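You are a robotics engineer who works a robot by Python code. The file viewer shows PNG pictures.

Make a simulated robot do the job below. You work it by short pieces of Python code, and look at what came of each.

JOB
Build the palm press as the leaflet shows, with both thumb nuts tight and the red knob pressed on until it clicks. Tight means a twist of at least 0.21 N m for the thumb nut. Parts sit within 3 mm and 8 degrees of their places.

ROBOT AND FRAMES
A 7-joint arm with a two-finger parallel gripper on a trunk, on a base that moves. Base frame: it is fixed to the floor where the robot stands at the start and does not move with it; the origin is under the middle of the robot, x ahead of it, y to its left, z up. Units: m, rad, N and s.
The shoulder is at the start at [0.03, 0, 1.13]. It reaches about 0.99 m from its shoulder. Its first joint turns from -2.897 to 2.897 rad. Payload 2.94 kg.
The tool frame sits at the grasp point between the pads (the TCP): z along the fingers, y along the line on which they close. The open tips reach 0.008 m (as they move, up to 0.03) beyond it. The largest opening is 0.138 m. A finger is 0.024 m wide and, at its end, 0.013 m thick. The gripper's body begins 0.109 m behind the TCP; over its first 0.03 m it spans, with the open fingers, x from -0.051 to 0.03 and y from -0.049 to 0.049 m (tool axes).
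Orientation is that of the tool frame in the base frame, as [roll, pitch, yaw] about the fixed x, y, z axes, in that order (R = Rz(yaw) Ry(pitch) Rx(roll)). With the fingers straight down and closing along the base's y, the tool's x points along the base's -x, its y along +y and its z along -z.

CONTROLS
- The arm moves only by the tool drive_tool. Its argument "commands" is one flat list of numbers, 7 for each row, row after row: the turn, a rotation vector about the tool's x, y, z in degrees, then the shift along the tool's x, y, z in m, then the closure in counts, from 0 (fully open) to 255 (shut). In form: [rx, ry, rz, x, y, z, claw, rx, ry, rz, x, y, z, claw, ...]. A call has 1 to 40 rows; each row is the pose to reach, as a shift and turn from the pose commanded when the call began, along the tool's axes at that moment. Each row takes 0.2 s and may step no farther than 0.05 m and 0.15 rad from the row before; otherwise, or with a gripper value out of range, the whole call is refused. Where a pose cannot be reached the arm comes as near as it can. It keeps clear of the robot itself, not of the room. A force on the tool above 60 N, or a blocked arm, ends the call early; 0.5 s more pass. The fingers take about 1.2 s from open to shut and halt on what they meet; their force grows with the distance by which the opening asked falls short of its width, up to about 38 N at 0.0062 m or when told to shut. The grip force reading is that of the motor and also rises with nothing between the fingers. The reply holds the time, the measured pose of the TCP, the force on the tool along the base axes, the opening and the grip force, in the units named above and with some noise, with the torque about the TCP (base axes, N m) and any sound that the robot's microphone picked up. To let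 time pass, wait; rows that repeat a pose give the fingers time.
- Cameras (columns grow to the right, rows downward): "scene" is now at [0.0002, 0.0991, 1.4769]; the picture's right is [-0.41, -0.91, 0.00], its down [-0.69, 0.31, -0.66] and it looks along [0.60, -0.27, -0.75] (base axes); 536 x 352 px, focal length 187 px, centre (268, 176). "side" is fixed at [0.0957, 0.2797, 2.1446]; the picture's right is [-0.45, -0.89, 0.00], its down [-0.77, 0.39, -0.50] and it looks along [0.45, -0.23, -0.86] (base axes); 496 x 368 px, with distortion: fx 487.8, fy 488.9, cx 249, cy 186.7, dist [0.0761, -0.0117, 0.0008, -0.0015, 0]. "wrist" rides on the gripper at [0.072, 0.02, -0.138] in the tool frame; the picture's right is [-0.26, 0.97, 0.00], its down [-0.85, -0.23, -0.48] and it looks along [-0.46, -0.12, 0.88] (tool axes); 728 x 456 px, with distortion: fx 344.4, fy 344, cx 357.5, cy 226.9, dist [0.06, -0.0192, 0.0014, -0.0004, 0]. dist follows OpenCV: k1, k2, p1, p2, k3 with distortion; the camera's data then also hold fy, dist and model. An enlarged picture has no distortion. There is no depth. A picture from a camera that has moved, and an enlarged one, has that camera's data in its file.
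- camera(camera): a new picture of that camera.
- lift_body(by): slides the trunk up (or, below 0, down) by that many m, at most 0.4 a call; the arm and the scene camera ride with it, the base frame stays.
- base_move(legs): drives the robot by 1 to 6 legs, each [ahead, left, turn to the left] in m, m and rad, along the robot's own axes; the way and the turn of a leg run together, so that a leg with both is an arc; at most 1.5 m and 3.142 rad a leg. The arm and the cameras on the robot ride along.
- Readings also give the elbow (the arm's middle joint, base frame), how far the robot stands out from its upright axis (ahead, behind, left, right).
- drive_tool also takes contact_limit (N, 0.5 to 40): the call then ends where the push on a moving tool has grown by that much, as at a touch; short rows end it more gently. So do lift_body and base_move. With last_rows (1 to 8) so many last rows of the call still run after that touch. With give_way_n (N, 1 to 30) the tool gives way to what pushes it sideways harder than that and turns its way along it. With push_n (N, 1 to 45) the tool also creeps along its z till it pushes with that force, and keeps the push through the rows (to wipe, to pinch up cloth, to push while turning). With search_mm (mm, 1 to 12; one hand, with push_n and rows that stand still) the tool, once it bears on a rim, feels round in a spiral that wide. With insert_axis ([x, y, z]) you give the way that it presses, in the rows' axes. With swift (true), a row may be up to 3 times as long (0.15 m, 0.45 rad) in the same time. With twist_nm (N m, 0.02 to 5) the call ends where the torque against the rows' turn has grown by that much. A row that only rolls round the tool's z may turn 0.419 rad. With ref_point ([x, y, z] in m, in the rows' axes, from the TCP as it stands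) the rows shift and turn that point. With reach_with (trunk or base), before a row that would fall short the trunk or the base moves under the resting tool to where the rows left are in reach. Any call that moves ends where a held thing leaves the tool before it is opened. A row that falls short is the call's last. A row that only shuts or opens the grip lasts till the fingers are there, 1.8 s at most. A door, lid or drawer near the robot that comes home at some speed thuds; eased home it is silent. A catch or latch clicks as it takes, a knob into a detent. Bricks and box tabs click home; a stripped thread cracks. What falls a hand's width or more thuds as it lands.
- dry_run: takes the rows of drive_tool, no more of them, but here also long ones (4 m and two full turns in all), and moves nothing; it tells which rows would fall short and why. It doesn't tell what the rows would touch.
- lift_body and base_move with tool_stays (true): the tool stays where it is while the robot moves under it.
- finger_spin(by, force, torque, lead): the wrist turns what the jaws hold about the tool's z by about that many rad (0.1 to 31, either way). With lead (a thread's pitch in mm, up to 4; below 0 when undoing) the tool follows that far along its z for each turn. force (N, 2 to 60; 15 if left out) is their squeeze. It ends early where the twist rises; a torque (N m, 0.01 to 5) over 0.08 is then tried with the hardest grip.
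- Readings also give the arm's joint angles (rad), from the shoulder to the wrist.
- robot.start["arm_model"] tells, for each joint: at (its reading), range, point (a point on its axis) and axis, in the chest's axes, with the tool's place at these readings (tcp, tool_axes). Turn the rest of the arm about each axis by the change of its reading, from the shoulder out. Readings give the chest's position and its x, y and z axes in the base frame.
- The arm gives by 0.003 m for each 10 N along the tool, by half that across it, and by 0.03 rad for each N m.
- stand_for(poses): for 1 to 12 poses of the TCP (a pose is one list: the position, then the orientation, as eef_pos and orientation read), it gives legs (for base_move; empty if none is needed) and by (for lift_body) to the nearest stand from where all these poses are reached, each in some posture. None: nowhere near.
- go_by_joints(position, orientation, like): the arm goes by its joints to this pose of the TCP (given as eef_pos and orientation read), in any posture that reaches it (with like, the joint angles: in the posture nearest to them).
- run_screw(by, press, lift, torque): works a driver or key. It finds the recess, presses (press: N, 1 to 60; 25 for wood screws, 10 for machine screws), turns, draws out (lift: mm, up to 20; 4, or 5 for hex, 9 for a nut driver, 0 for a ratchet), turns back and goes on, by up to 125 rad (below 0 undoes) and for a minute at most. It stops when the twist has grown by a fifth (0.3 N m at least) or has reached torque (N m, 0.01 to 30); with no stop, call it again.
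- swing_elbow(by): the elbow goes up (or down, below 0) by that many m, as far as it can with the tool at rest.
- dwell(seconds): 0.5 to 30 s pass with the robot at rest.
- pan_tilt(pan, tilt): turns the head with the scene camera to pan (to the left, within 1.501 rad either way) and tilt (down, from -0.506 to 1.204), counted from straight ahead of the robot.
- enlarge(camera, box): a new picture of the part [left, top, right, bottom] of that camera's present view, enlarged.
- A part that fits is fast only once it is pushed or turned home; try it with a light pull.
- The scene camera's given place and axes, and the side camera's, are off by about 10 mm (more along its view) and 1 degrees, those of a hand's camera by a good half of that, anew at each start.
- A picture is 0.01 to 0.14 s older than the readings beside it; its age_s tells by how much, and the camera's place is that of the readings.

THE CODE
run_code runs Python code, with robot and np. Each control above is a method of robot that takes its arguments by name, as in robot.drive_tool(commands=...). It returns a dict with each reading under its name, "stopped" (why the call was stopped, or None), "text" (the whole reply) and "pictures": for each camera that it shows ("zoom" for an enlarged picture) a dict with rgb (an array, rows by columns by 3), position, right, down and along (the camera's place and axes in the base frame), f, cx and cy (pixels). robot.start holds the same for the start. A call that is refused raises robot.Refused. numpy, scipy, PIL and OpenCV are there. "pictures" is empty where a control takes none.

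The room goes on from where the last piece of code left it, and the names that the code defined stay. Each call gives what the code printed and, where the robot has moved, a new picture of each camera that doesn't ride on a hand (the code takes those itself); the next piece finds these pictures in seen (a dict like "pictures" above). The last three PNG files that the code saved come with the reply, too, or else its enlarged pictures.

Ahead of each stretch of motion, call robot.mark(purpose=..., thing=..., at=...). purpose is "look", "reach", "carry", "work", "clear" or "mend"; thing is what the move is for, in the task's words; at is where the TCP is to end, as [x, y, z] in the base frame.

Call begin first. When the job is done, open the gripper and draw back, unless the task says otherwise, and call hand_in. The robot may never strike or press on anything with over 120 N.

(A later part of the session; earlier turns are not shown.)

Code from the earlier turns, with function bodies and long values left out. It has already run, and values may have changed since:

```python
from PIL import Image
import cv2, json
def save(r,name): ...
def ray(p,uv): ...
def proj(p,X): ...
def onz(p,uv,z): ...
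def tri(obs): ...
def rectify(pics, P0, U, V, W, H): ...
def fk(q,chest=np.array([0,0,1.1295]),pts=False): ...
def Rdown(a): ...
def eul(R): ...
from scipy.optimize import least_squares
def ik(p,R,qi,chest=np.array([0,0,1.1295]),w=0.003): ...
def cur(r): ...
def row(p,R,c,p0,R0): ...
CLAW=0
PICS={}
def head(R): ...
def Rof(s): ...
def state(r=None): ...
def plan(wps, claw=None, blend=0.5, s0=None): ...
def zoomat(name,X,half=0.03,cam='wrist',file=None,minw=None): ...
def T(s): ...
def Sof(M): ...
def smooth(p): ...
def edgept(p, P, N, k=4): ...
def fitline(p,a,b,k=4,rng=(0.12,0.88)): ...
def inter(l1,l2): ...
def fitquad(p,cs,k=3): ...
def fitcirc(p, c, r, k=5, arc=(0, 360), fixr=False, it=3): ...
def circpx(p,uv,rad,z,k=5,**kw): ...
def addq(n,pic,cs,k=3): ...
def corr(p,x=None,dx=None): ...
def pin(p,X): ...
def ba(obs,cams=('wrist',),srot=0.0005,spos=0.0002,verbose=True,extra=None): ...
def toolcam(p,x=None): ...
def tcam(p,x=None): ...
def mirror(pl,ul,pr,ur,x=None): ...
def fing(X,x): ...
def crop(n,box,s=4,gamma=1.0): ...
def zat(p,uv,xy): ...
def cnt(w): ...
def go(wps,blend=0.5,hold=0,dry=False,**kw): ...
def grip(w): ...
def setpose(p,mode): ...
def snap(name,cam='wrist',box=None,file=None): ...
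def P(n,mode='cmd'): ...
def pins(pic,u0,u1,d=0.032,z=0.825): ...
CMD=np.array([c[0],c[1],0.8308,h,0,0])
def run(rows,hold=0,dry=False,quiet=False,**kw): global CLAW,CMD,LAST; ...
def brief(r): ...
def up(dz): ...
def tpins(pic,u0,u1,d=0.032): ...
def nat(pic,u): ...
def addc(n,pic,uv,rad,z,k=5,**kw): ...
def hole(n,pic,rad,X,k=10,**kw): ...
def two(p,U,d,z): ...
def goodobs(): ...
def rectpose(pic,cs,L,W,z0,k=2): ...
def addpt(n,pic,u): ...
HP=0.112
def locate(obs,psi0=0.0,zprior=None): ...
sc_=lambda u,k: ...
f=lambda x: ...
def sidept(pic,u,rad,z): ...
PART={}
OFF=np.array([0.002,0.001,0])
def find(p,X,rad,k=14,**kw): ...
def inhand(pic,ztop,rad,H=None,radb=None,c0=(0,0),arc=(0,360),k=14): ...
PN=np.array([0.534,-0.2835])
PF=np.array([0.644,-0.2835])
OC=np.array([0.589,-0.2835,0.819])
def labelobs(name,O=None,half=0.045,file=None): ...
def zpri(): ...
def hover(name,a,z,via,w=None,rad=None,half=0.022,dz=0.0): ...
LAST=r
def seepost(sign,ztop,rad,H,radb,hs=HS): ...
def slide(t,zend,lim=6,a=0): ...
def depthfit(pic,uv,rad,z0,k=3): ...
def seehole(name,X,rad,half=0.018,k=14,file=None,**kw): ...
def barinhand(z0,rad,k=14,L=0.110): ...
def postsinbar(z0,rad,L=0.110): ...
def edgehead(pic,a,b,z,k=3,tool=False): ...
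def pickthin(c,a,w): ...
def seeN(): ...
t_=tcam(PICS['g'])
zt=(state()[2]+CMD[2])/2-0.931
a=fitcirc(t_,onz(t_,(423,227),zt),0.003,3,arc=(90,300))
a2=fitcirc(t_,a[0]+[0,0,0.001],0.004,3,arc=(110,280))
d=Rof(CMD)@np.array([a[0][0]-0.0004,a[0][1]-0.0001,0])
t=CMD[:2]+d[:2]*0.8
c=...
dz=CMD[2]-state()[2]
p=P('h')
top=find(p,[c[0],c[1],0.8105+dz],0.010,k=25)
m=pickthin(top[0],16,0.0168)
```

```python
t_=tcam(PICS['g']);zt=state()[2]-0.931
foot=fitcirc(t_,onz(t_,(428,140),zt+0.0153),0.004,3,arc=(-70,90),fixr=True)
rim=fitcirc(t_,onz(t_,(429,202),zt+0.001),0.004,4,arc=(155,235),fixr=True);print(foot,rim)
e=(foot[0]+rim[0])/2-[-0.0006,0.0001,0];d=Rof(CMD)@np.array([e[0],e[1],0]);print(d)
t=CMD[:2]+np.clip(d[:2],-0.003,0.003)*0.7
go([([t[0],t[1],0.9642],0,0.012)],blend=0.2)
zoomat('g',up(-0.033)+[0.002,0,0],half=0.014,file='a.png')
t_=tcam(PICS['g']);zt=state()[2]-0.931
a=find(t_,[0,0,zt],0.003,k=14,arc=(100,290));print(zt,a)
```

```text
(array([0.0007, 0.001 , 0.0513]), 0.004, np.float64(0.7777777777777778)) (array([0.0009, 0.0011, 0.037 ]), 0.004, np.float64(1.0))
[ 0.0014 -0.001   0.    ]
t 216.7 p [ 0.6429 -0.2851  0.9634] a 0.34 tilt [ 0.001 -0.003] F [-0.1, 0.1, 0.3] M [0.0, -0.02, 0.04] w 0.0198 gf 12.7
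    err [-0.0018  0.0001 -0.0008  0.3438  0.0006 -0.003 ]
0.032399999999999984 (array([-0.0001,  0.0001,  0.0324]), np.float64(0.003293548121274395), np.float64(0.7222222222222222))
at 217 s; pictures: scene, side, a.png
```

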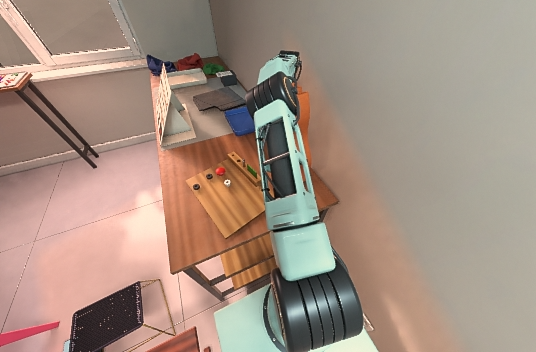

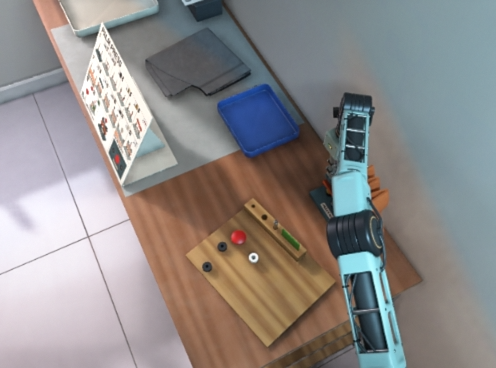

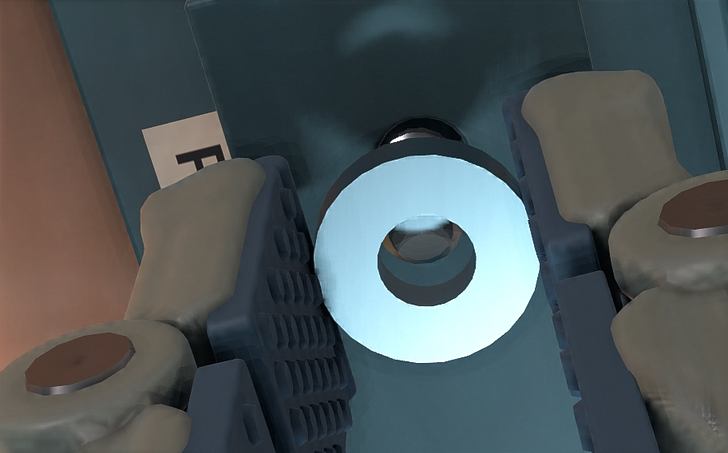

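```python
t=CMD[:2]+[0.0005,0.0003]
go([([t[0],t[1],0.9632],0,0.01),([t[0],t[1],0.941],0,0.015)],blend=0.1,contact_limit=3)
zoomat('g',up(-0.028),half=0.016,file='a.png')
Image.fromarray(np.vstack([np.hstack([PICS['w49nutA']['rgb'],PICS['w49nutB']['rgb']]),np.hstack([PICS['w49rod']['rgb'],PICS['w49knob']['rgb']])])).save('b.png')
```

```text
t 217.9 p [ 0.644  -0.2841  0.9609] a 0.34 tilt [ 0.001 -0.003] F [-0.7, 0.4, 0.4] M [-0.02, 0.02, 0.03] w 0.0198 gf 12.8
    ["stopped in row 4: the force on the tool changed by as much as was asked; the commanded pose now lies on the row's line, as far along as the tool got"]
    err [-0.0012  0.0008 -0.      0.3438  0.0006 -0.003 ]
at 218 s; pictures: scene, side, a.png, b.png
```

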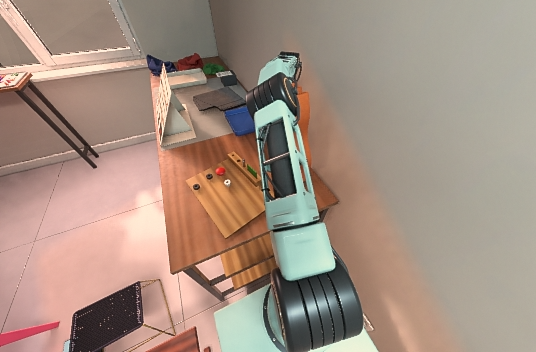

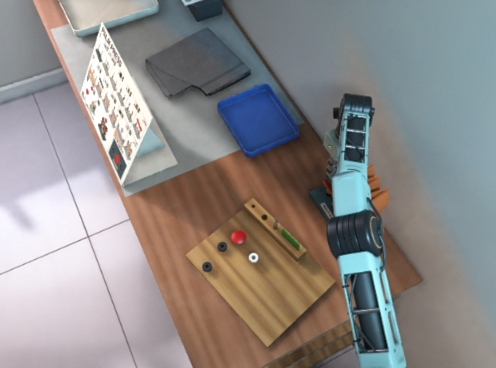

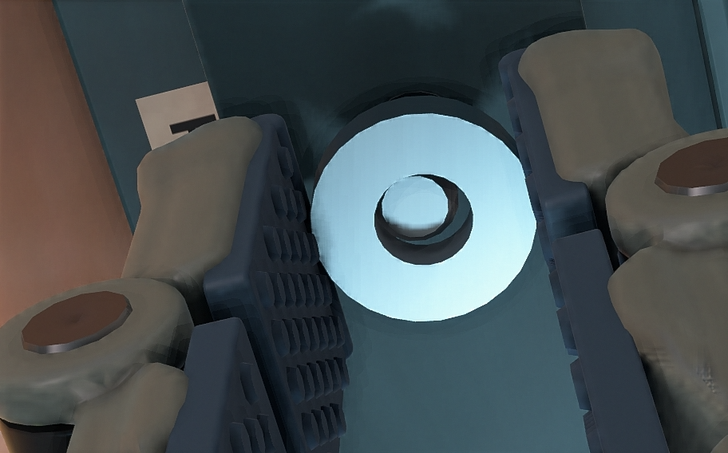

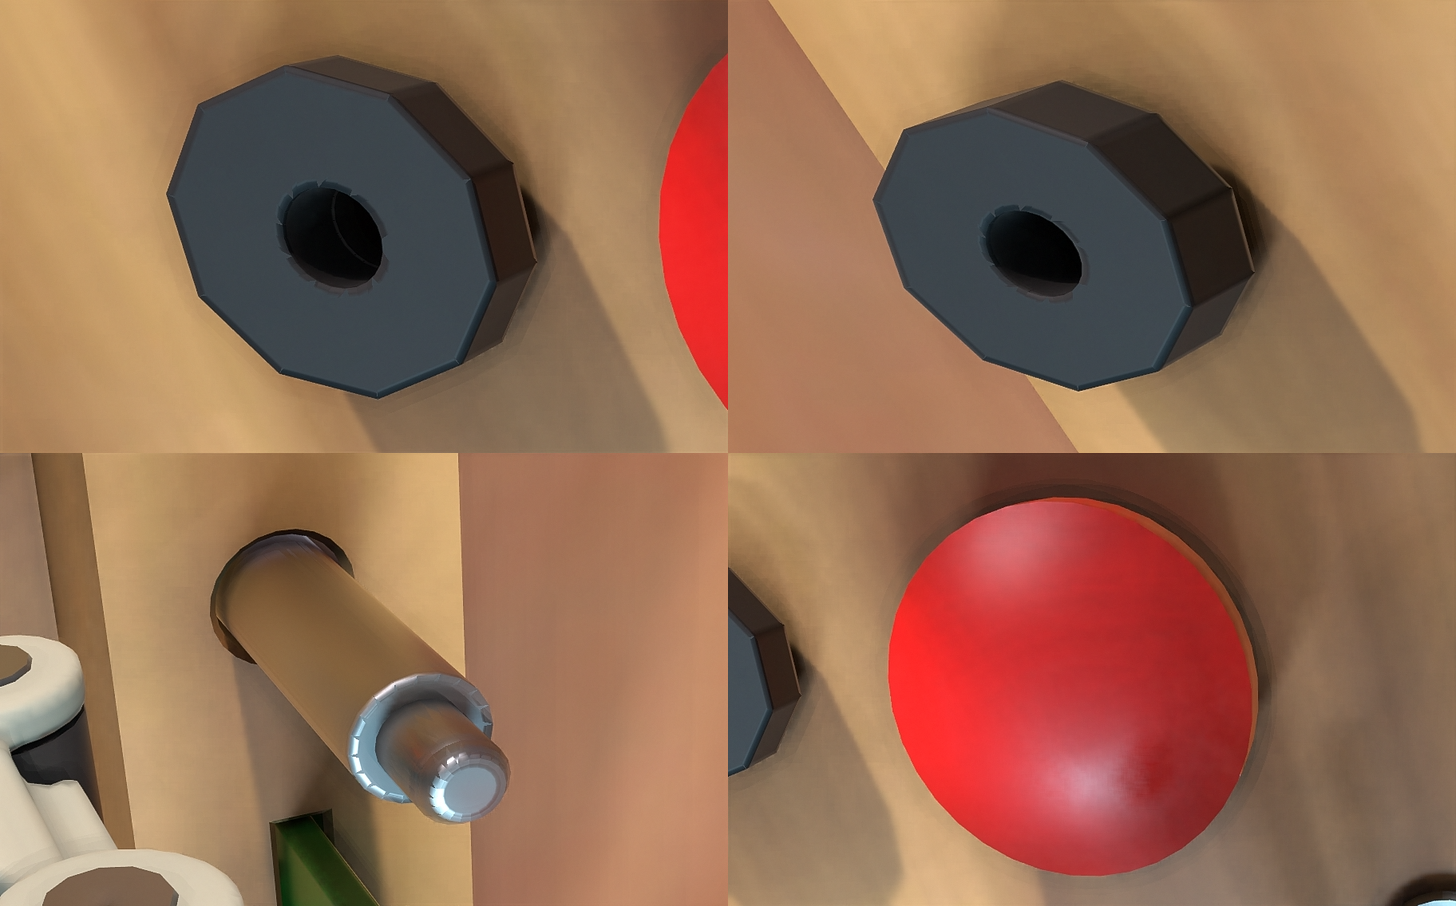

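```python
t_=tcam(PICS['g'])
a=fitcirc(t_,onz(t_,(416,207),0.0302),0.003,3,arc=(-60,120));w_=fitcirc(t_,onz(t_,(423,219),0.0264),0.00435,3);print(a,w_)
e=a[0]-w_[0];d=Rof(CMD)@np.array([e[0],e[1],0]);print(d)
t=CMD[:2]+d[:2]
go([([t[0],t[1],CMD[2]+0.0007],0,0.005),([t[0],t[1],0.941],0,0.012)],blend=0.1,contact_limit=4)
zoomat('g',up(-0.028),half=0.016,file='a.png');
```

```text
(array([-0.0008, -0.0008,  0.0302]), np.float64(0.0030715114159416998), np.float64(0.7222222222222222)) (array([-0.0006,  0.0001,  0.0264]), np.float64(0.004379595909913106), np.float64(0.9583333333333334))
[-0.0002  0.0008  0.    ]
t 220.6 p [ 0.6428 -0.2839  0.9467] a 0.34 tilt [ 0.001 -0.003] F [0.1, 0.4, -0.2] M [0.03, -0.02, 0.01] w 0.0198 gf 13.3
    ["stopped in row 11: the force on the tool changed by as much as was asked; the commanded pose now lies on the row's line, as far along as the tool got"]
    err [-0.0022  0.0001  0.      0.3438  0.0006 -0.003 ]
at 221 s; pictures: scene, side, a.png
```

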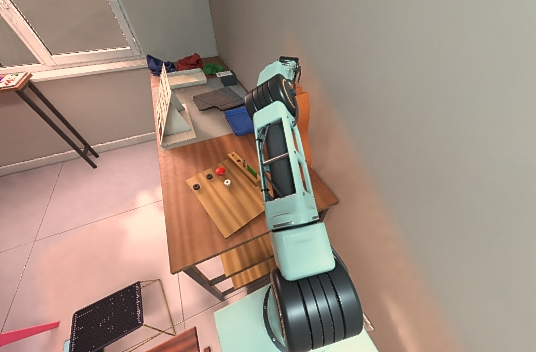

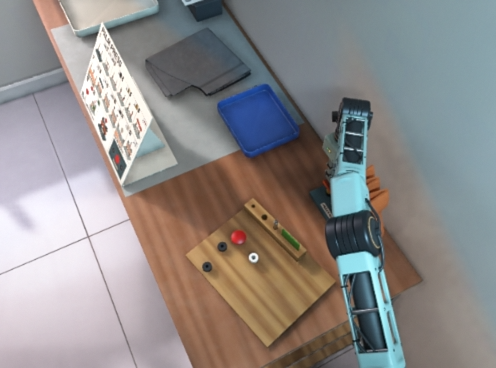

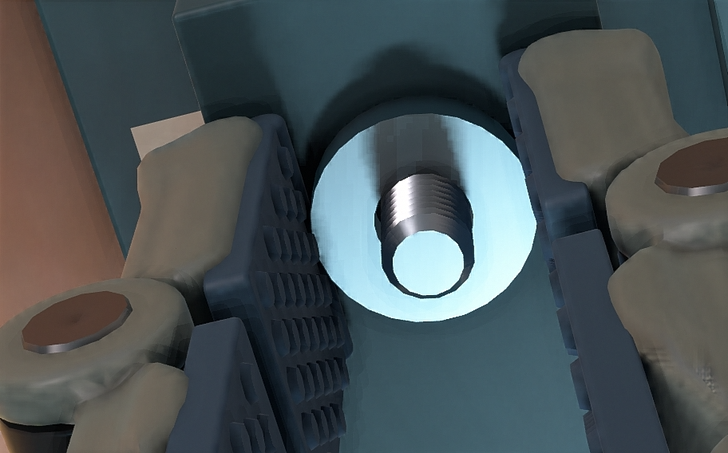

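```python
XA,e=tri([(P('w49nutA','pic'),(333,238)),(P('w35nut','pic'),(363,268))]);print(XA,e)
XB,e=tri([(P('w49nutB','pic'),(306,254)),(P('w25nut','pic'),(278,365))]);print(XB,e)
def deca(p,us,z):
    Q=np.array([onz(p,u,z) for u in us]);c=Q.mean(0);d=Q-c;r=np.linalg.norm(d,axis=1);ang=np.degrees(np.angle(np.exp(10j*np.arctan2(d[:,1],d[:,0])).mean())/10);return c,r.mean(),ang,Q
ZN=(XA[2]+XB[2])/2
cA,rA,aA,Q=deca(P('w49nutA','pic'),[(168,193),(199,104),(286,68),(390,94),(472,179),(498,281),(463,363),(377,398),(281,373),(199,296)],ZN);print(cA,rA,'corner heading',aA)
print('head underside',zat(P('w49nutA','pic'),(536,260),Q[5]),zat(P('w49nutA','pic'),(513,162),Q[4]))
cB,rB,aB,Q=deca(P('w49nutB','pic'),[(146,201),(177,130),(260,112),(360,143),(438,220),(463,306),(431,371),(350,391),(257,359),(177,288)],ZN);print(cB,rB,'corner heading',aB)
print('head underside',zat(P('w49nutB','pic'),(526,271),Q[5]),zat(P('w49nutB','pic'),(503,187),Q[4]))
o,d=ray(P('w49nutB','pic'),(524,192));X=o+d*(0.8065-o[2])/d[2];print('collar radius',np.linalg.norm((X-cB)[:2]))
PART['nutA']=cA;PART['nutB']=cB
zoomat('sc',up(0.14),half=0.14,cam='side',file='a.png');snap('wl',box=[420,0,728,300],file='b.png');
```

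```text
[0.6331 0.0882 0.8201] [np.float64(0.0006173795362452066), np.float64(0.0006173795362454641)]
[0.5967 0.1552 0.8182] [np.float64(0.0002049571164599148), np.float64(0.00020495711646002592)]
[0.6336 0.0884 0.8192] 0.014498804003337121 corner heading 3.69794001399921
head underside (np.float64(0.8095786519760841), np.float64(0.00022480070191596368)) (np.float64(0.8094116649642092), np.float64(0.00020148796417835695))
[0.5971 0.1541 0.8192] 0.014411121461922003 corner heading -3.010337426616173
head underside (np.float64(0.8091518914107247), np.float64(6.323896313617454e-05)) (np.float64(0.8091046869460649), np.float64(0.00015681194215861314))
collar radius 0.014185540898488929
at 221 s; pictures: a.png, b.png
```

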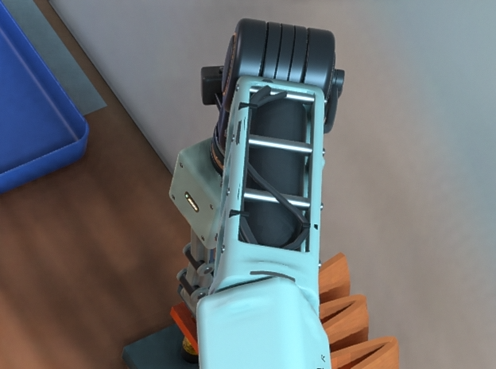

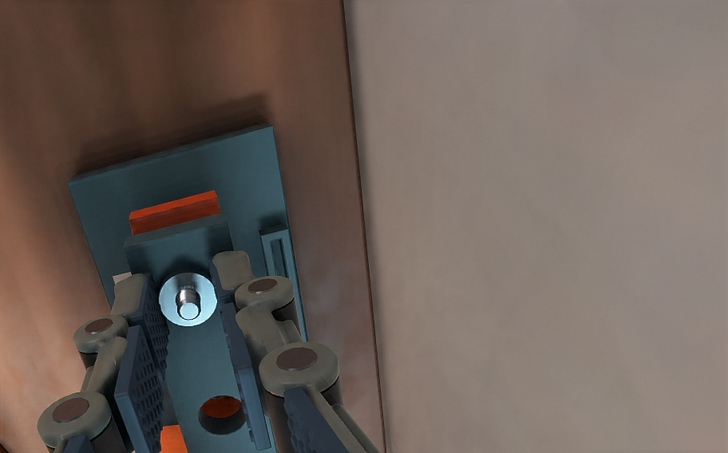

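```python
print('table back edge',onz(P('wl'),(345,20),0.801),onz(P('wl'),(384,440),0.801))
robot.mark(purpose='clear',thing='second washer',at=list(up(0.035)))
grip(0.027)
PART['nutA'][2]=0.8205;c=PART['nutA']+OFF
robot.mark(purpose='reach',thing='thumb nut',at=[c[0],c[1],0.843])
c=hover('nutA',111.7,0.870,[(up(0.035),0,0.14),([0.635,-0.13,0.975],45,0.22,cnt(0.039)),([c[0],c[1]-0.02,0.915],111.7,0.22)],half=0.022)
zoomat('sc',up(0.12),half=0.14,cam='side',file='a.png');zoomat('sc',up(0.12),half=0.16,cam='scene',file='c.png');
```

```text
table back edge [ 0.7124 -0.3789  0.801 ] [ 0.4597 -0.3782  0.801 ]
t 221.2 p [ 0.6444 -0.283   0.9479] a 0.34 tilt [ 0.001 -0.003] F [-0.2, -0.11, 0.18] M [0.0, 0.01, 0.0] w 0.0271 gf 0.0
    err [-0.0006  0.001   0.0012  0.3438  0.0006 -0.003 ]
t 225.6 p [0.635  0.0905 0.8694] a 111.55 tilt [-0.001 -0.001] F [-0.5, 0.5, 0.1] M [0.04, -0.04, 0.01] w 0.0392 gf 0.0
    err [-0.0006  0.0011 -0.0006 -0.1451 -0.0007 -0.0009]
at 226 s; pictures: scene, side, b.png, a.png, c.png
```

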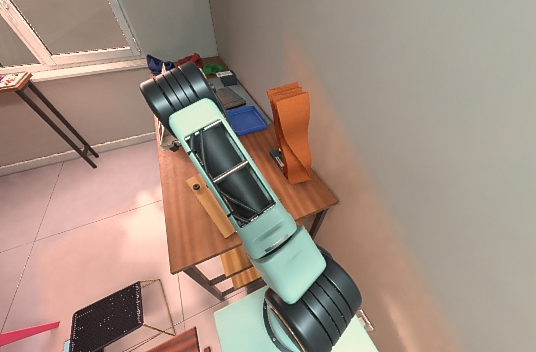

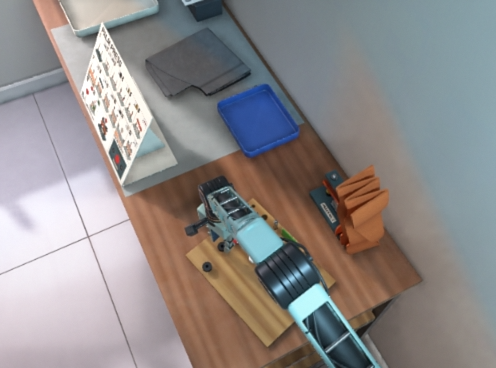

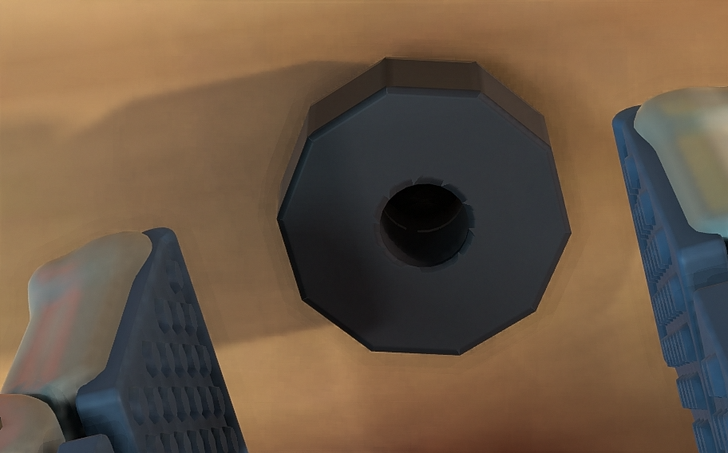

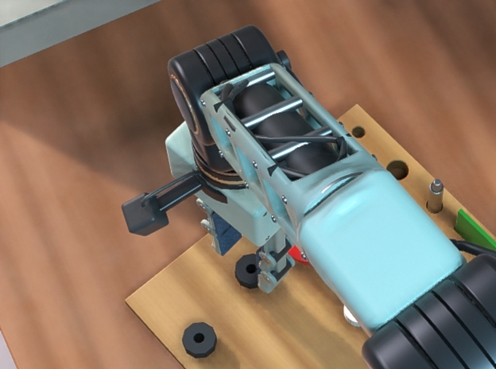

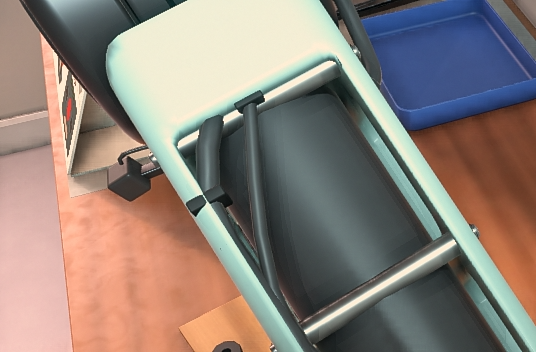

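```python
Image.fromarray(crop('sc1',[120,0,380,260],3)).save('a.png')
p=PICS['sc1'];M=T(PICS['w5']['tcp'])
for nm,v in [('tcp',(0,0,0)),('cam',(0.072,0.02,-0.138)),('back-left-low',(-0.051,-0.049,-0.109)),('back-right-low',(-0.051,0.049,-0.109)),('b7',(-0.07,0,-0.13)),('b9',(-0.09,0,-0.13)),('b11',(-0.11,0,-0.13))]:
    print(nm,(proj(p,(M@np.r_[v,1])[:3])[0]-[120,0])*3)
im=robot.start['pictures']['side']['rgb'][190:310,400:496];Image.fromarray(cv2.resize(im,None,fx=6,fy=6,interpolation=cv2.INTER_CUBIC)).save('b.png')
```

```text
tcp [447.8053 611.2444]
cam [424.5334 -78.7946]
back-left-low [283.9067 477.5919]
back-right-low [754.7704 365.0494]
b7 [556.8318 407.7801]
b9 [592.9347 479.5559]
b11 [630.5304 554.2995]
at 226 s; pictures: a.png, b.png
```

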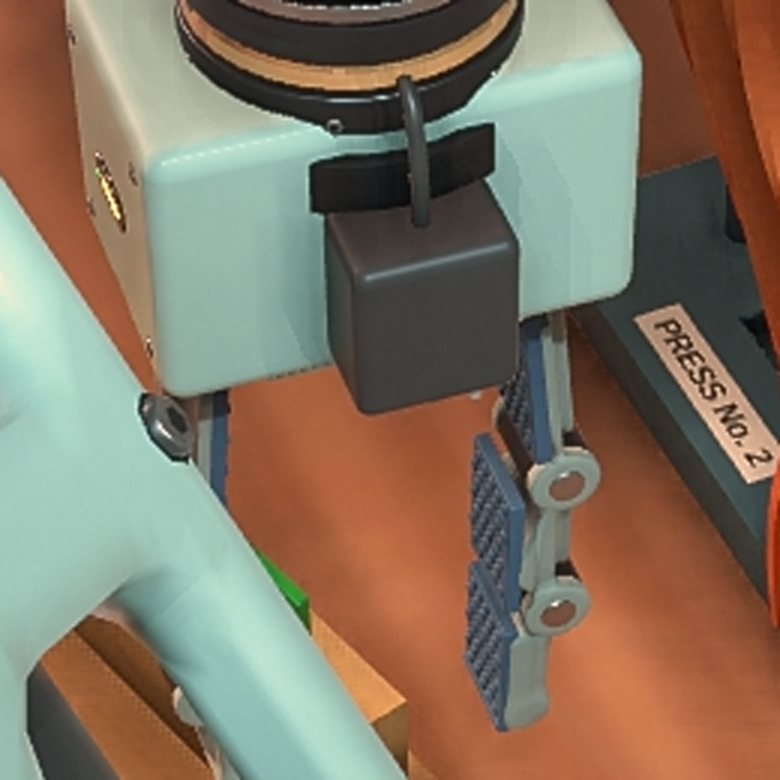

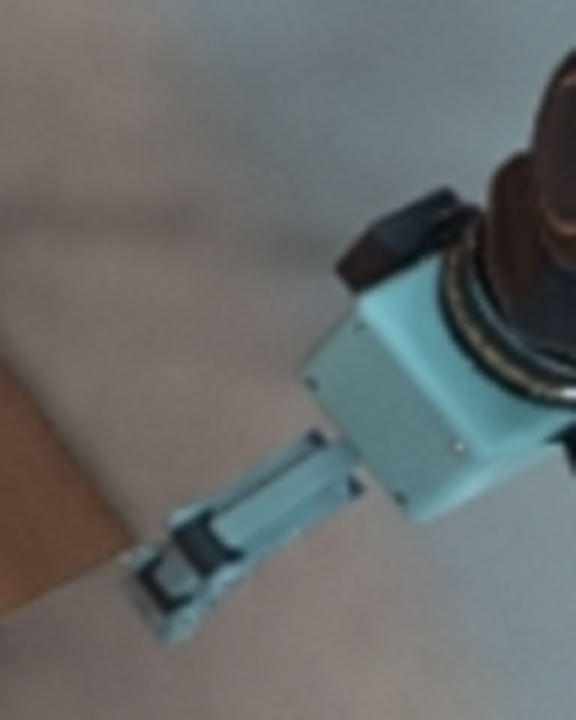

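```python
dz=CMD[2]-state()[2];p=P('h')
cN,rN,aN,Q=deca(p,[(278,219),(306,140),(386,87),(481,91),(551,148),(571,233),(537,312),(461,354),(372,351),(301,300)],0.8205+dz);print(cN,rN,aN)
a_=aN+108
go([([cN[0],cN[1],0.8432+dz*0.5],a_,0.05)],blend=0.3)
grip(0.0245)
zoomat('g',up(-0.025),half=0.022,file='a.png');
```

```text
[0.6367 0.0881 0.8211] 0.014526646775300276 3.8344176568651736
t 227.1 p [0.6359 0.089  0.8416] a 112.13 tilt [-0.002 -0.   ] F [0.0, 0.5, 0.1] M [-0.03, 0.0, 0.0] w 0.0392 gf 0.1
    err [-0.0008  0.0009 -0.0019  0.2934 -0.0021 -0.0002]
t 228.3 p [0.636  0.0891 0.8416] a 112.13 tilt [-0.003 -0.003] F [0.06, -0.09, 0.46] M [0.01, -0.04, -0.04] w 0.0286 gf 21.7
    err [-0.0007  0.001  -0.0019  0.2936 -0.0031 -0.003 ]
at 228 s; pictures: scene, side, a.png
```

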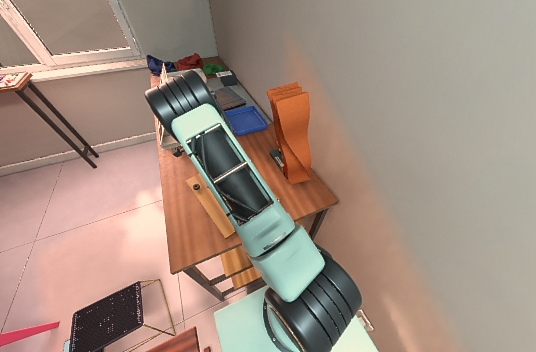

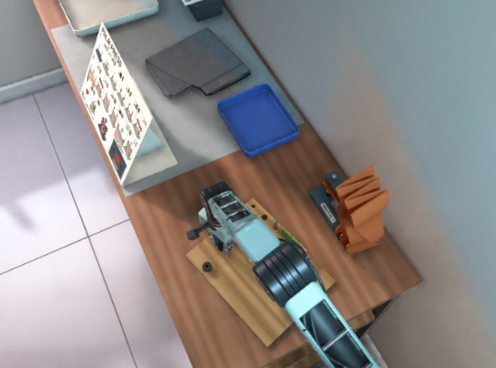

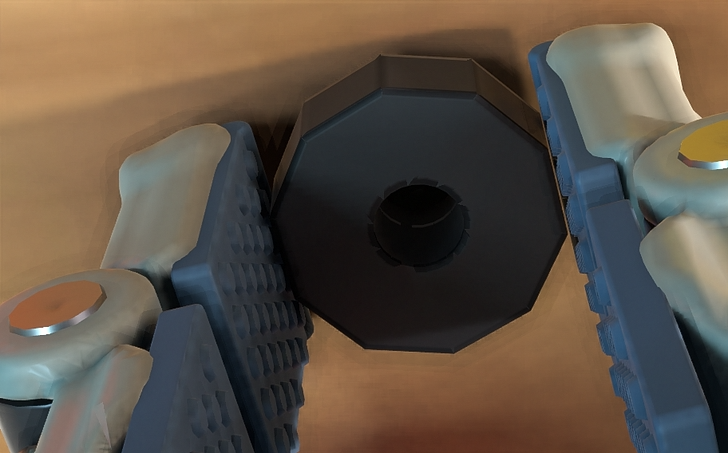

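```python
t_=tcam(PICS['g']);cI,rI,aI,Q=deca(t_,[(272,219),(301,132),(381,88),(477,90),(549,146),(569,233),(531,311),(455,354),(365,350),(296,300)],0.021);print(cI,rI,aI)
robot.mark(purpose='carry',thing='thumb nut',at=[PN[0],PN[1],0.965])
go([(up(0.04),112,0.08),([0.59,-0.05,0.945],112,0.15),([0.542,-0.235,0.985],110,0.15),([0.534,-0.2845,0.976],110,0.07)],blend=0.7)
print(LAST['joint angles'])
zoomat('g',up(-0.04),half=0.024,file='a.png');snap('w',file='b.png');
```

```text
[-0.0002  0.0003  0.021 ] 0.014514011813475789 0.05583308206696096
t 233.1 p [ 0.5331 -0.2849  0.9762] a 110.24 tilt [ 0.    -0.004] F [-0.2, -0.2, -0.1] M [-0.01, -0.04, 0.01] w 0.0286 gf 22.3
    err [-0.0009 -0.0004  0.0002  0.2372  0.0003 -0.0037]
[0.311, 0.709, -0.319, 1.395, 0.237, 1.072, 0.546]
at 233 s; pictures: scene, side, a.png, b.png
```

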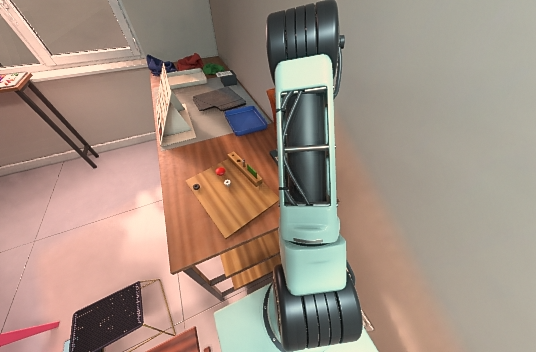

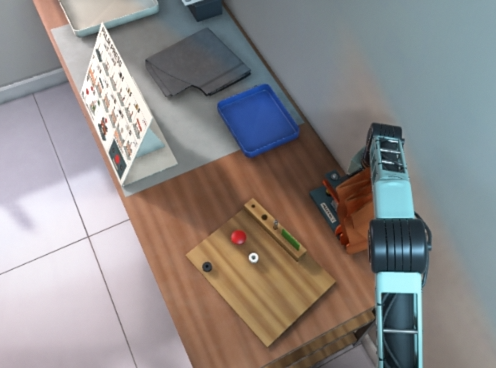

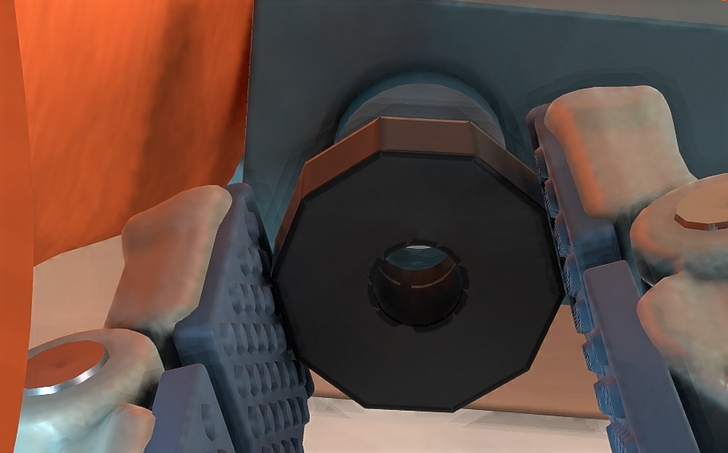

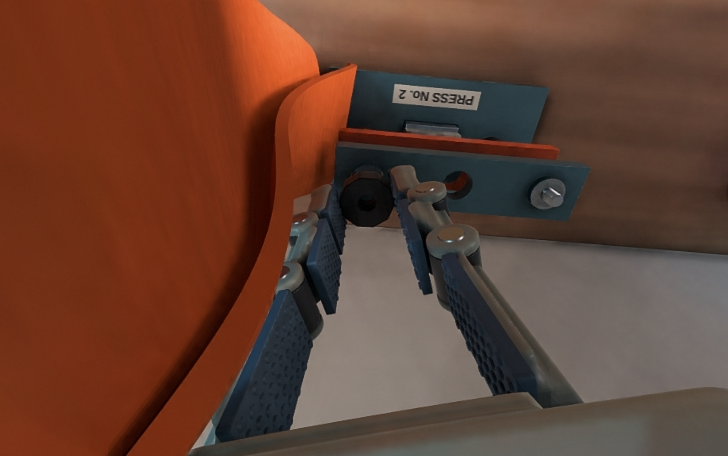

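```python
print(LAST['elbow'])
ob=labelobs('L',half=0.04)
zoomat('F',OC+[0.055,0,HP],half=0.016,file='a.png');pf=find(P('F'),OC+[0.055,0,HP+zpri()-0.819],0.003,k=25);print(pf)
O=locate(ob+([('F',proj(P('F'),pf[0])[0],'postF')] if pf[2]>0.7 else []),zprior=zpri());X=O[:3]+[-0.055,0,0];print('near post',X)
p=P('g');print('washer',fitcirc(p,onz(p,(421,163),O[2]+0.1012),0.010,6,arc=(45,150),fixr=True))
t_=tcam(PICS['g']);print(deca(t_,[(272,279),(301,193),(381,151),(476,153),(546,207),(566,293),(529,371),(454,412),(364,408),(296,359)],0.021)[:3])
```

```text
[0.2737, -0.092, 1.3836]
(array([ 0.6462, -0.2846,  0.9308]), np.float64(0.0029919046560409807), np.float64(0.8888888888888888))
press at [ 0.5904 -0.2842  0.8199] psi -0.01 res [-0.4  0.2  0.8  0.1  0.7  0.2 -0.3  0.1 -0.5 -0.3 -0.   1.1]
near post [ 0.5354 -0.2842  0.8199]
washer (array([ 0.5355, -0.2849,  0.9211]), 0.01, np.float64(1.0))
(array([-0.0001,  0.0003,  0.021 ]), np.float64(0.014482810956289074), np.float64(0.15152225418788662))
at 233 s; pictures: a.png
```

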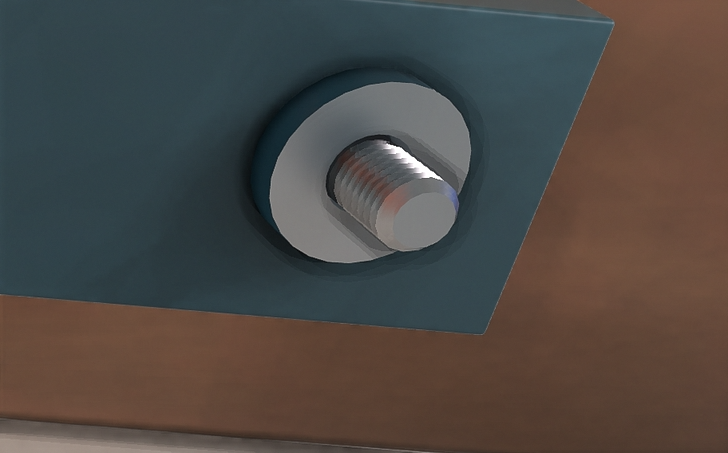

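```python
t=np.array([0.5350,-0.2845])
go([([t[0],t[1],0.972],110,0.015),([t[0],t[1],0.950],110,0.012)],blend=0.1,contact_limit=4)
zoomat('g',up(-0.028),half=0.018)
Image.fromarray(crop('g',[0,0,728,453],1.2,0.6)).save('a.png')
def farcheck():
    zoomat('F',OC+[0.055,0,HP],half=0.016);pf=find(P('F'),OC+[0.056,-0.0005,HP+zpri()-0.819],0.003,k=20)
    O=locate(labelobs('L',half=0.04)+([('F',proj(P('F'),pf[0])[0],'postF')] if pf[2]>0.7 else []),zprior=zpri());print('near post - cmd',O[:3]+[-0.055,0,HP]-CMD[:3])
farcheck()
```

```text
t 235.4 p [ 0.5337 -0.2834  0.9623] a 110.24 tilt [ 0.    -0.004] F [0.9, -0.3, 1.1] M [0.0, 0.0, 0.0] w 0.0285 gf 21.3
    ["stopped in row 9: the force on the tool changed by as much as was asked; the commanded pose now lies on the row's line, as far along as the tool got"]
    err [-0.0013  0.0011  0.      0.2372  0.0003 -0.0037]
press at [ 0.5904 -0.285   0.8191] psi 0.00 res [ 0.  -0.3 -0.1  0.2  0.  -0.2  0.   0.3  0.   0.1]
near post - cmd [ 0.0004 -0.0005 -0.0312]
at 235 s; pictures: scene, side, a.png
```

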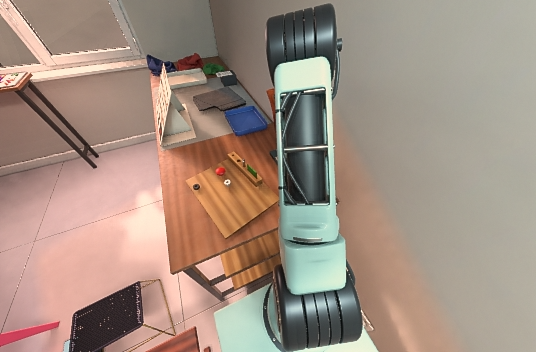

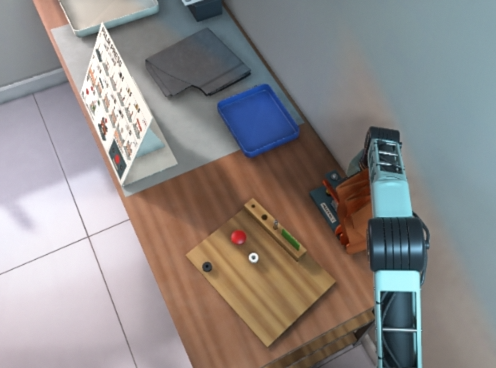

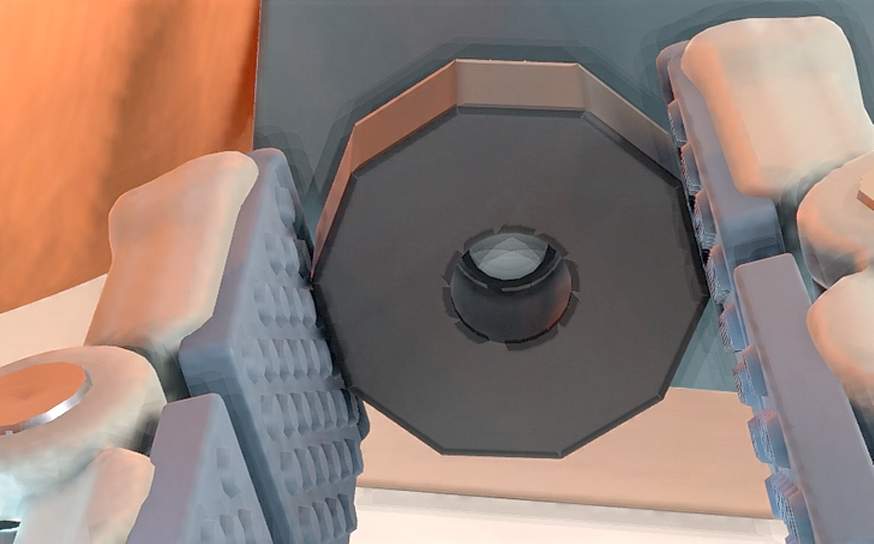

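```python
def turnrows(da,dz=0.0,step=20,claw=None):
    n=int(np.ceil(abs(da)/step))+1;c=CLAW if claw is None else claw
    w=np.ones(n);w[0]=w[-1]=0.5;f=np.cumsum(w)/w.sum()
    return [(CMD+np.array([0,0,dz*x,da*x,0,0]),c) for x in f]
def runturn(da,dz=0.0,step=20,claw=None,pre=0,hold=0,**kw):
    # rows that roll about the tool's z (angles may pass 180 deg)
    global LAST,CMD,CLAW
    rows=[(CMD.copy(),CLAW if claw is None else claw)]*pre+turnrows(da,dz,step,claw);rows+=[rows[-1]]*hold
    cmd=[float(v) for s,c in rows for v in (0,0,-(s[3]-CMD[3]),0,0,-(s[2]-CMD[2]),c)]
    LAST=robot.drive_tool(commands=cmd,**kw);CLAW=rows[-1][1];old=CMD.copy();CMD=rows[-1][0].copy()
    if LAST['stopped']:CMD[3]=state()[3];CMD[2]=state()[2]
    elif 'push_n' in kw:CMD[2]=state()[2]
    brief(LAST);print('    err',(state()-CMD).round(4),'elbow',LAST['elbow'],'j7',LAST['joint angles'][6])
robot.mark(purpose='work',thing='thumb nut',at=list(CMD[:3]))
runturn(-118,step=14,pre=2,hold=1,push_n=5)
zoomat('g',up(-0.028),half=0.018)
Image.fromarray(crop('g',[0,0,728,453],1.2,0.6)).save('a.png')
```

```text
t 238.3 p [ 0.5335 -0.2837  0.9608] a -7.79 tilt [ 0.    -0.002] F [0.5, 0.8, 3.1] M [0.02, 0.0, -0.01] w 0.0267 gf 14.5
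    err [-0.0015  0.0008  0.      0.2078  0.0003 -0.0021] elbow [0.3133, -0.0385, 1.3575] j7 2.381
at 238 s; pictures: scene, side, a.png
```

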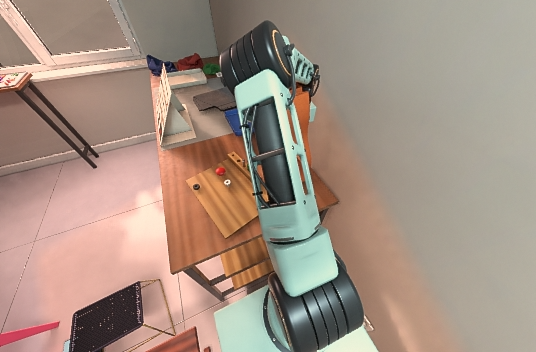

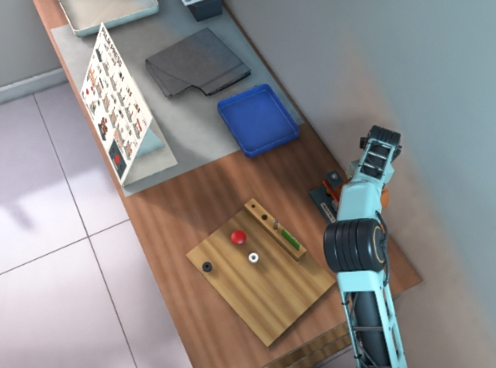

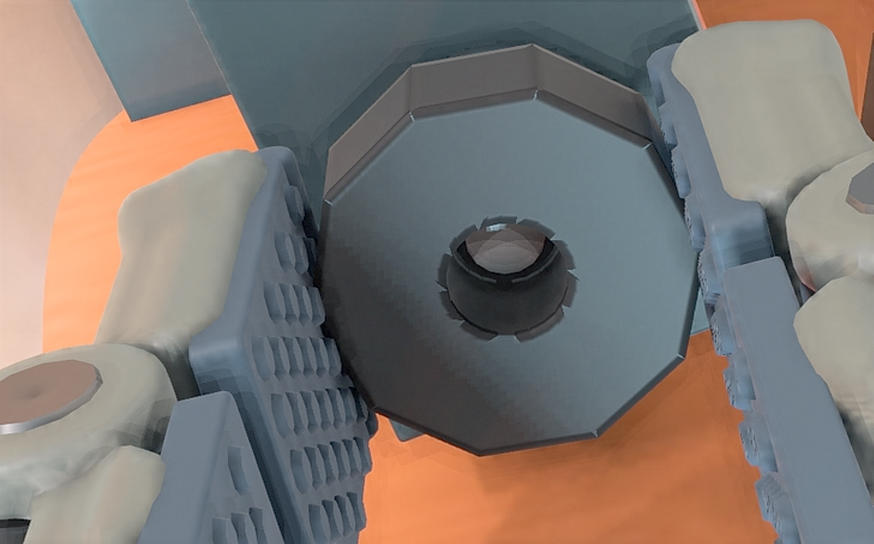

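```python
runturn(200-CMD[3],dz=0.0008,step=23,claw=cnt(0.037),pre=1)
def spin(by,**kw):
    global LAST,CMD,CLAW
    t0=LAST['time_s'];LAST=robot.finger_spin(by=by,**kw);brief(LAST);s=state()
    print('    took %.1f s'%(LAST['time_s']-t0),'elbow',LAST['elbow'],'j7',LAST['joint angles'][6]);CMD[3]=s[3];CMD[2]=s[2];CLAW=cnt(LAST['grip_width'])
spin(3.6,force=15,torque=0.3,lead=1.25)
```

```text
t 241.4 p [ 0.5335 -0.2829  0.9587] a 200.26 tilt [ 0.    -0.002] F [1.2, 0.1, 0.7] M [0.02, -0.01, -0.02] w 0.0364 gf 0.1
    err [-0.0015  0.0016 -0.0029  0.2593  0.0001 -0.0021] elbow [0.2519, -0.1349, 1.3871] j7 -0.843
t 249.2 p [ 0.5355 -0.2842  0.9594] a -6.30 tilt [ 0.001 -0.004] F [0.12, 0.21, -0.06] M [-0.01, -0.02, 0.0] w 0.0425 gf 0.0
    ['fingers rolled: 3.595', 'strokes: 2']
    took 7.8 s elbow [0.311, -0.0421, 1.3554] j7 2.363
at 249 s; pictures: scene, side
```

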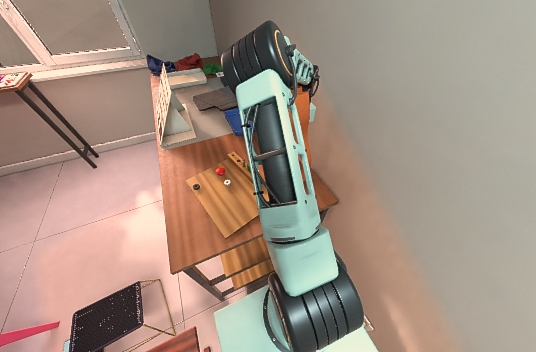

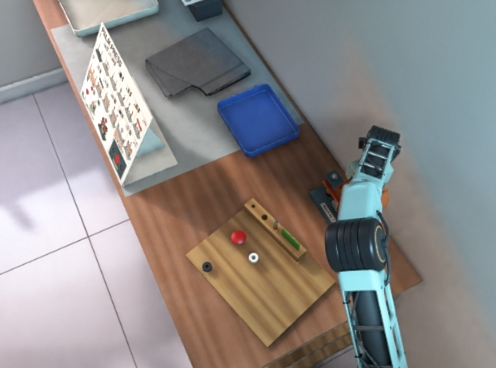

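```python
zoomat('g',up(-0.028),half=0.018)
Image.fromarray(crop('g',[0,0,728,453],1.2,0.6)).save('a.png');snap('w',file='b.png');print(CMD,state())
```

```text
[ 0.535  -0.2845  0.9594 -6.3024  0.      0.    ] [ 0.5355 -0.2842  0.9594 -6.3024  0.0011 -0.0042]
at 249 s; pictures: a.png, b.png
```

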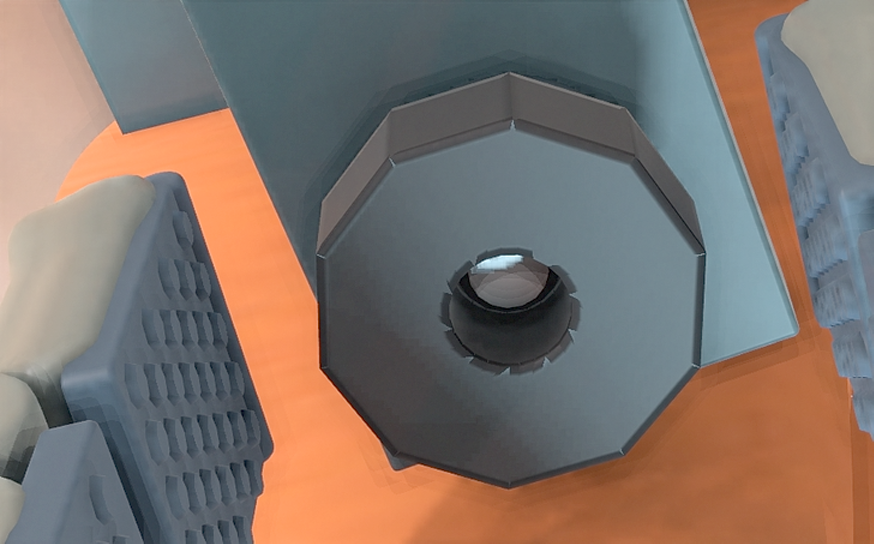

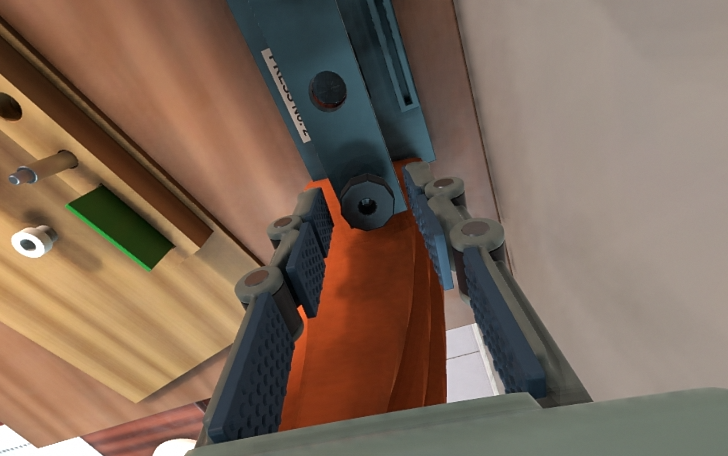

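```python
def fitdeca(t,c,ang,r=0.0145,k=6):
    c=np.array(c,float)
    for it in range(3):
        th=np.radians(ang+36*np.arange(11));V=np.stack([np.cos(th),np.sin(th),0*th],1)
        pts=[];nr=[];idx=[]
        for i in range(10):
            for s in (0.25,0.4,0.6,0.75):
                pts.append(c+r*(V[i]*(1-s)+V[i+1]*s));n=V[i]+V[i+1];nr.append(n/np.linalg.norm(n));idx.append(s-0.5)
        pts=np.array(pts);nr=np.array(nr);Pp=proj(t,pts);N=proj(t,pts+1e-4*nr)-Pp;sc=np.linalg.norm(N,axis=1);N/=sc[:,None]
        o,g=edgept(t,Pp,N,k if it==0 else 2.5);e=o/sc*1e-4;idx=np.array(idx)
        f=lambda x:(nr[:,0]*x[0]+nr[:,1]*x[1]+x[2]*0.951-x[3]*idx*0.618*r-e)*1e4
        x=least_squares(f,np.zeros(4),loss='cauchy',f_scale=0.7,x_scale=1e-4).x
        c=c+[x[0],x[1],0];r+=x[2];ang+=np.degrees(x[3])
    return c,r,ang,(np.abs(f(x))<1).mean()
t_=tcam(PICS['g'])
us=[sc_(u,1.2) for u in [(318,255),(389,160),(513,120),(637,160),(705,254),(700,367),(624,456),(511,488),(396,457),(320,367)]]
c1,r1_,a1,Q=deca(t_,us,0.020);print(c1,r1_,a1);o=t_['position'];c1=o+(c1-o)*0.0145/r1_;print(c1,'nut top z',state()[2]-c1[2])
print('post near rim',zat(t_,sc_((509,308),1.2),c1[:2]+0.003*np.array([-0.965,-0.26])))
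```

```text
[-0.0016  0.0002  0.02  ] 0.01445002071610485 14.826445211846409
[-0.0019  0.0001  0.0206] nut top z 0.9388430258393878
post near rim (np.float64(0.027796566432190944), np.float64(5.498241389967356e-05))
at 249 s; pictures: none, as the robot has not moved
```

```python
def nutpose(z0=0.021,show=None,k=16):
    zoomat('n',up(-0.028),half=0.018);t=tcam(PICS['n']);best=None
    for ang in range(0,36,4):
        c,r,a,q=fitdeca(t,[0,0,z0],ang,k=k)
        if best is None or q>best[3]:best=(c,r,a,q)
    c,r,a,q=best;print('nut in tool',c,'r %.5f ang %.1f q %.2f'%(r,a%36,q))
    if show:Image.fromarray(crop('n',[0,0,728,453],1.2,0.6)).save(show)
    return best
CMD[0]=0.5368;CMD[1]=-0.2846
def back(t,a=205,dz=0.0):
    n=int(np.ceil(abs(a-CMD[3])/23))+1;w=np.ones(n);w[0]=w[-1]=0.5;f=np.cumsum(w)/w.sum()
    tgt=np.array([t[0],t[1],CMD[2]+dz,a,0,0]);pre=[(CMD.copy(),cnt(0.037))] if LAST['grip_width']<0.033 else []
    return pre+[(CMD+(tgt-CMD)*x,cnt(0.037)) for x in f]
def runroll(rows,**kw):
    global LAST,CMD,CLAW
    R0=Rof(CMD);cmd=[float(v) for s,c in rows for v in (0,0,-(s[3]-CMD[3]),*(R0.T@(s[:3]-CMD[:3])),c)]
    LAST=robot.drive_tool(commands=cmd,**kw);CLAW=rows[-1][1];CMD=rows[-1][0].copy()
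    if LAST['stopped']:CMD[3]=state()[3]
    brief(LAST)
TN=np.array([0.535,-0.2845])
def stroke(t,step=20,dz=0.0,tw=0.08,w=0.0245):
    runroll(back(t,dz=dz))
    runroll([(CMD.copy(),cnt(w))])
    runroll(turnrows(-213,dz=-0.0008,step=step),twist_nm=tw)
    return LAST['stopped']
for i in range(3):
    if stroke(TN,dz=0.0008 if i==0 else 0):break
    b=nutpose(show='abc'[i]+'.png')
print(LAST['elbow'])
```

```text
t 252.0 p [ 0.5328 -0.2837  0.9605] a 205.30 tilt [-0.    -0.001] F [-0.3, 0.3, 0.2] M [0.0, -0.01, 0.02] w 0.0371 gf 0.1
t 252.5 p [ 0.5324 -0.2842  0.9598] a 205.30 tilt [-0.001 -0.004] F [0.01, -0.22, -0.11] M [0.0, -0.04, 0.0] w 0.029 gf 21.3
t 255.3 p [ 0.5341 -0.2851  0.958 ] a -8.14 tilt [-0.004 -0.007] F [2.4, 2.8, -0.2] M [-0.04, -0.04, 0.0] w 0.0282 gf 20.0
nut in tool [-0.0009  0.      0.021 ] r 0.01467 ang 7.7 q 0.82
t 258.4 p [ 0.5334 -0.2832  0.959 ] a 205.53 tilt [-0.001 -0.003] F [0.1, 0.2, 0.4] M [0.03, -0.02, 0.0] w 0.0369 gf 0.0
t 259.2 p [ 0.5335 -0.2836  0.9588] a 205.01 tilt [-0.001 -0.005] F [0.36, -0.1, -0.13] M [0.07, 0.02, 0.01] w 0.0265 gf 14.4
t 262.0 p [ 0.5334 -0.2847  0.9586] a -7.96 tilt [ 0.    -0.008] F [2.6, 1.8, -1.0] M [-0.09, -0.04, 0.05] w 0.0265 gf 14.1
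nut in tool [-0.0011  0.0001  0.021 ] r 0.01462 ang 5.2 q 0.75
t 265.1 p [ 0.5335 -0.284   0.9597] a 205.36 tilt [ 0.001 -0.002] F [-0.5, -1.2, 0.5] M [0.02, -0.01, 0.0] w 0.0366 gf 0.1
t 265.8 p [ 0.5337 -0.2842  0.9597] a 205.01 tilt [ 0.001 -0.002] F [0.59, -0.36, 0.05] M [0.01, -0.01, 0.0] w 0.0285 gf 22.4
t 268.6 p [ 0.5323 -0.2844  0.9573] a -8.19 tilt [ 0.001 -0.006] F [3.0, 0.6, -0.1] M [-0.01, -0.07, 0.03] w 0.0285 gf 21.4
nut in tool [-0.0004  0.0001  0.021 ] r 0.01462 ang 3.1 q 0.85
[0.3079, -0.0447, 1.3578]
at 269 s; pictures: scene, side, a.png, b.png, c.png
```

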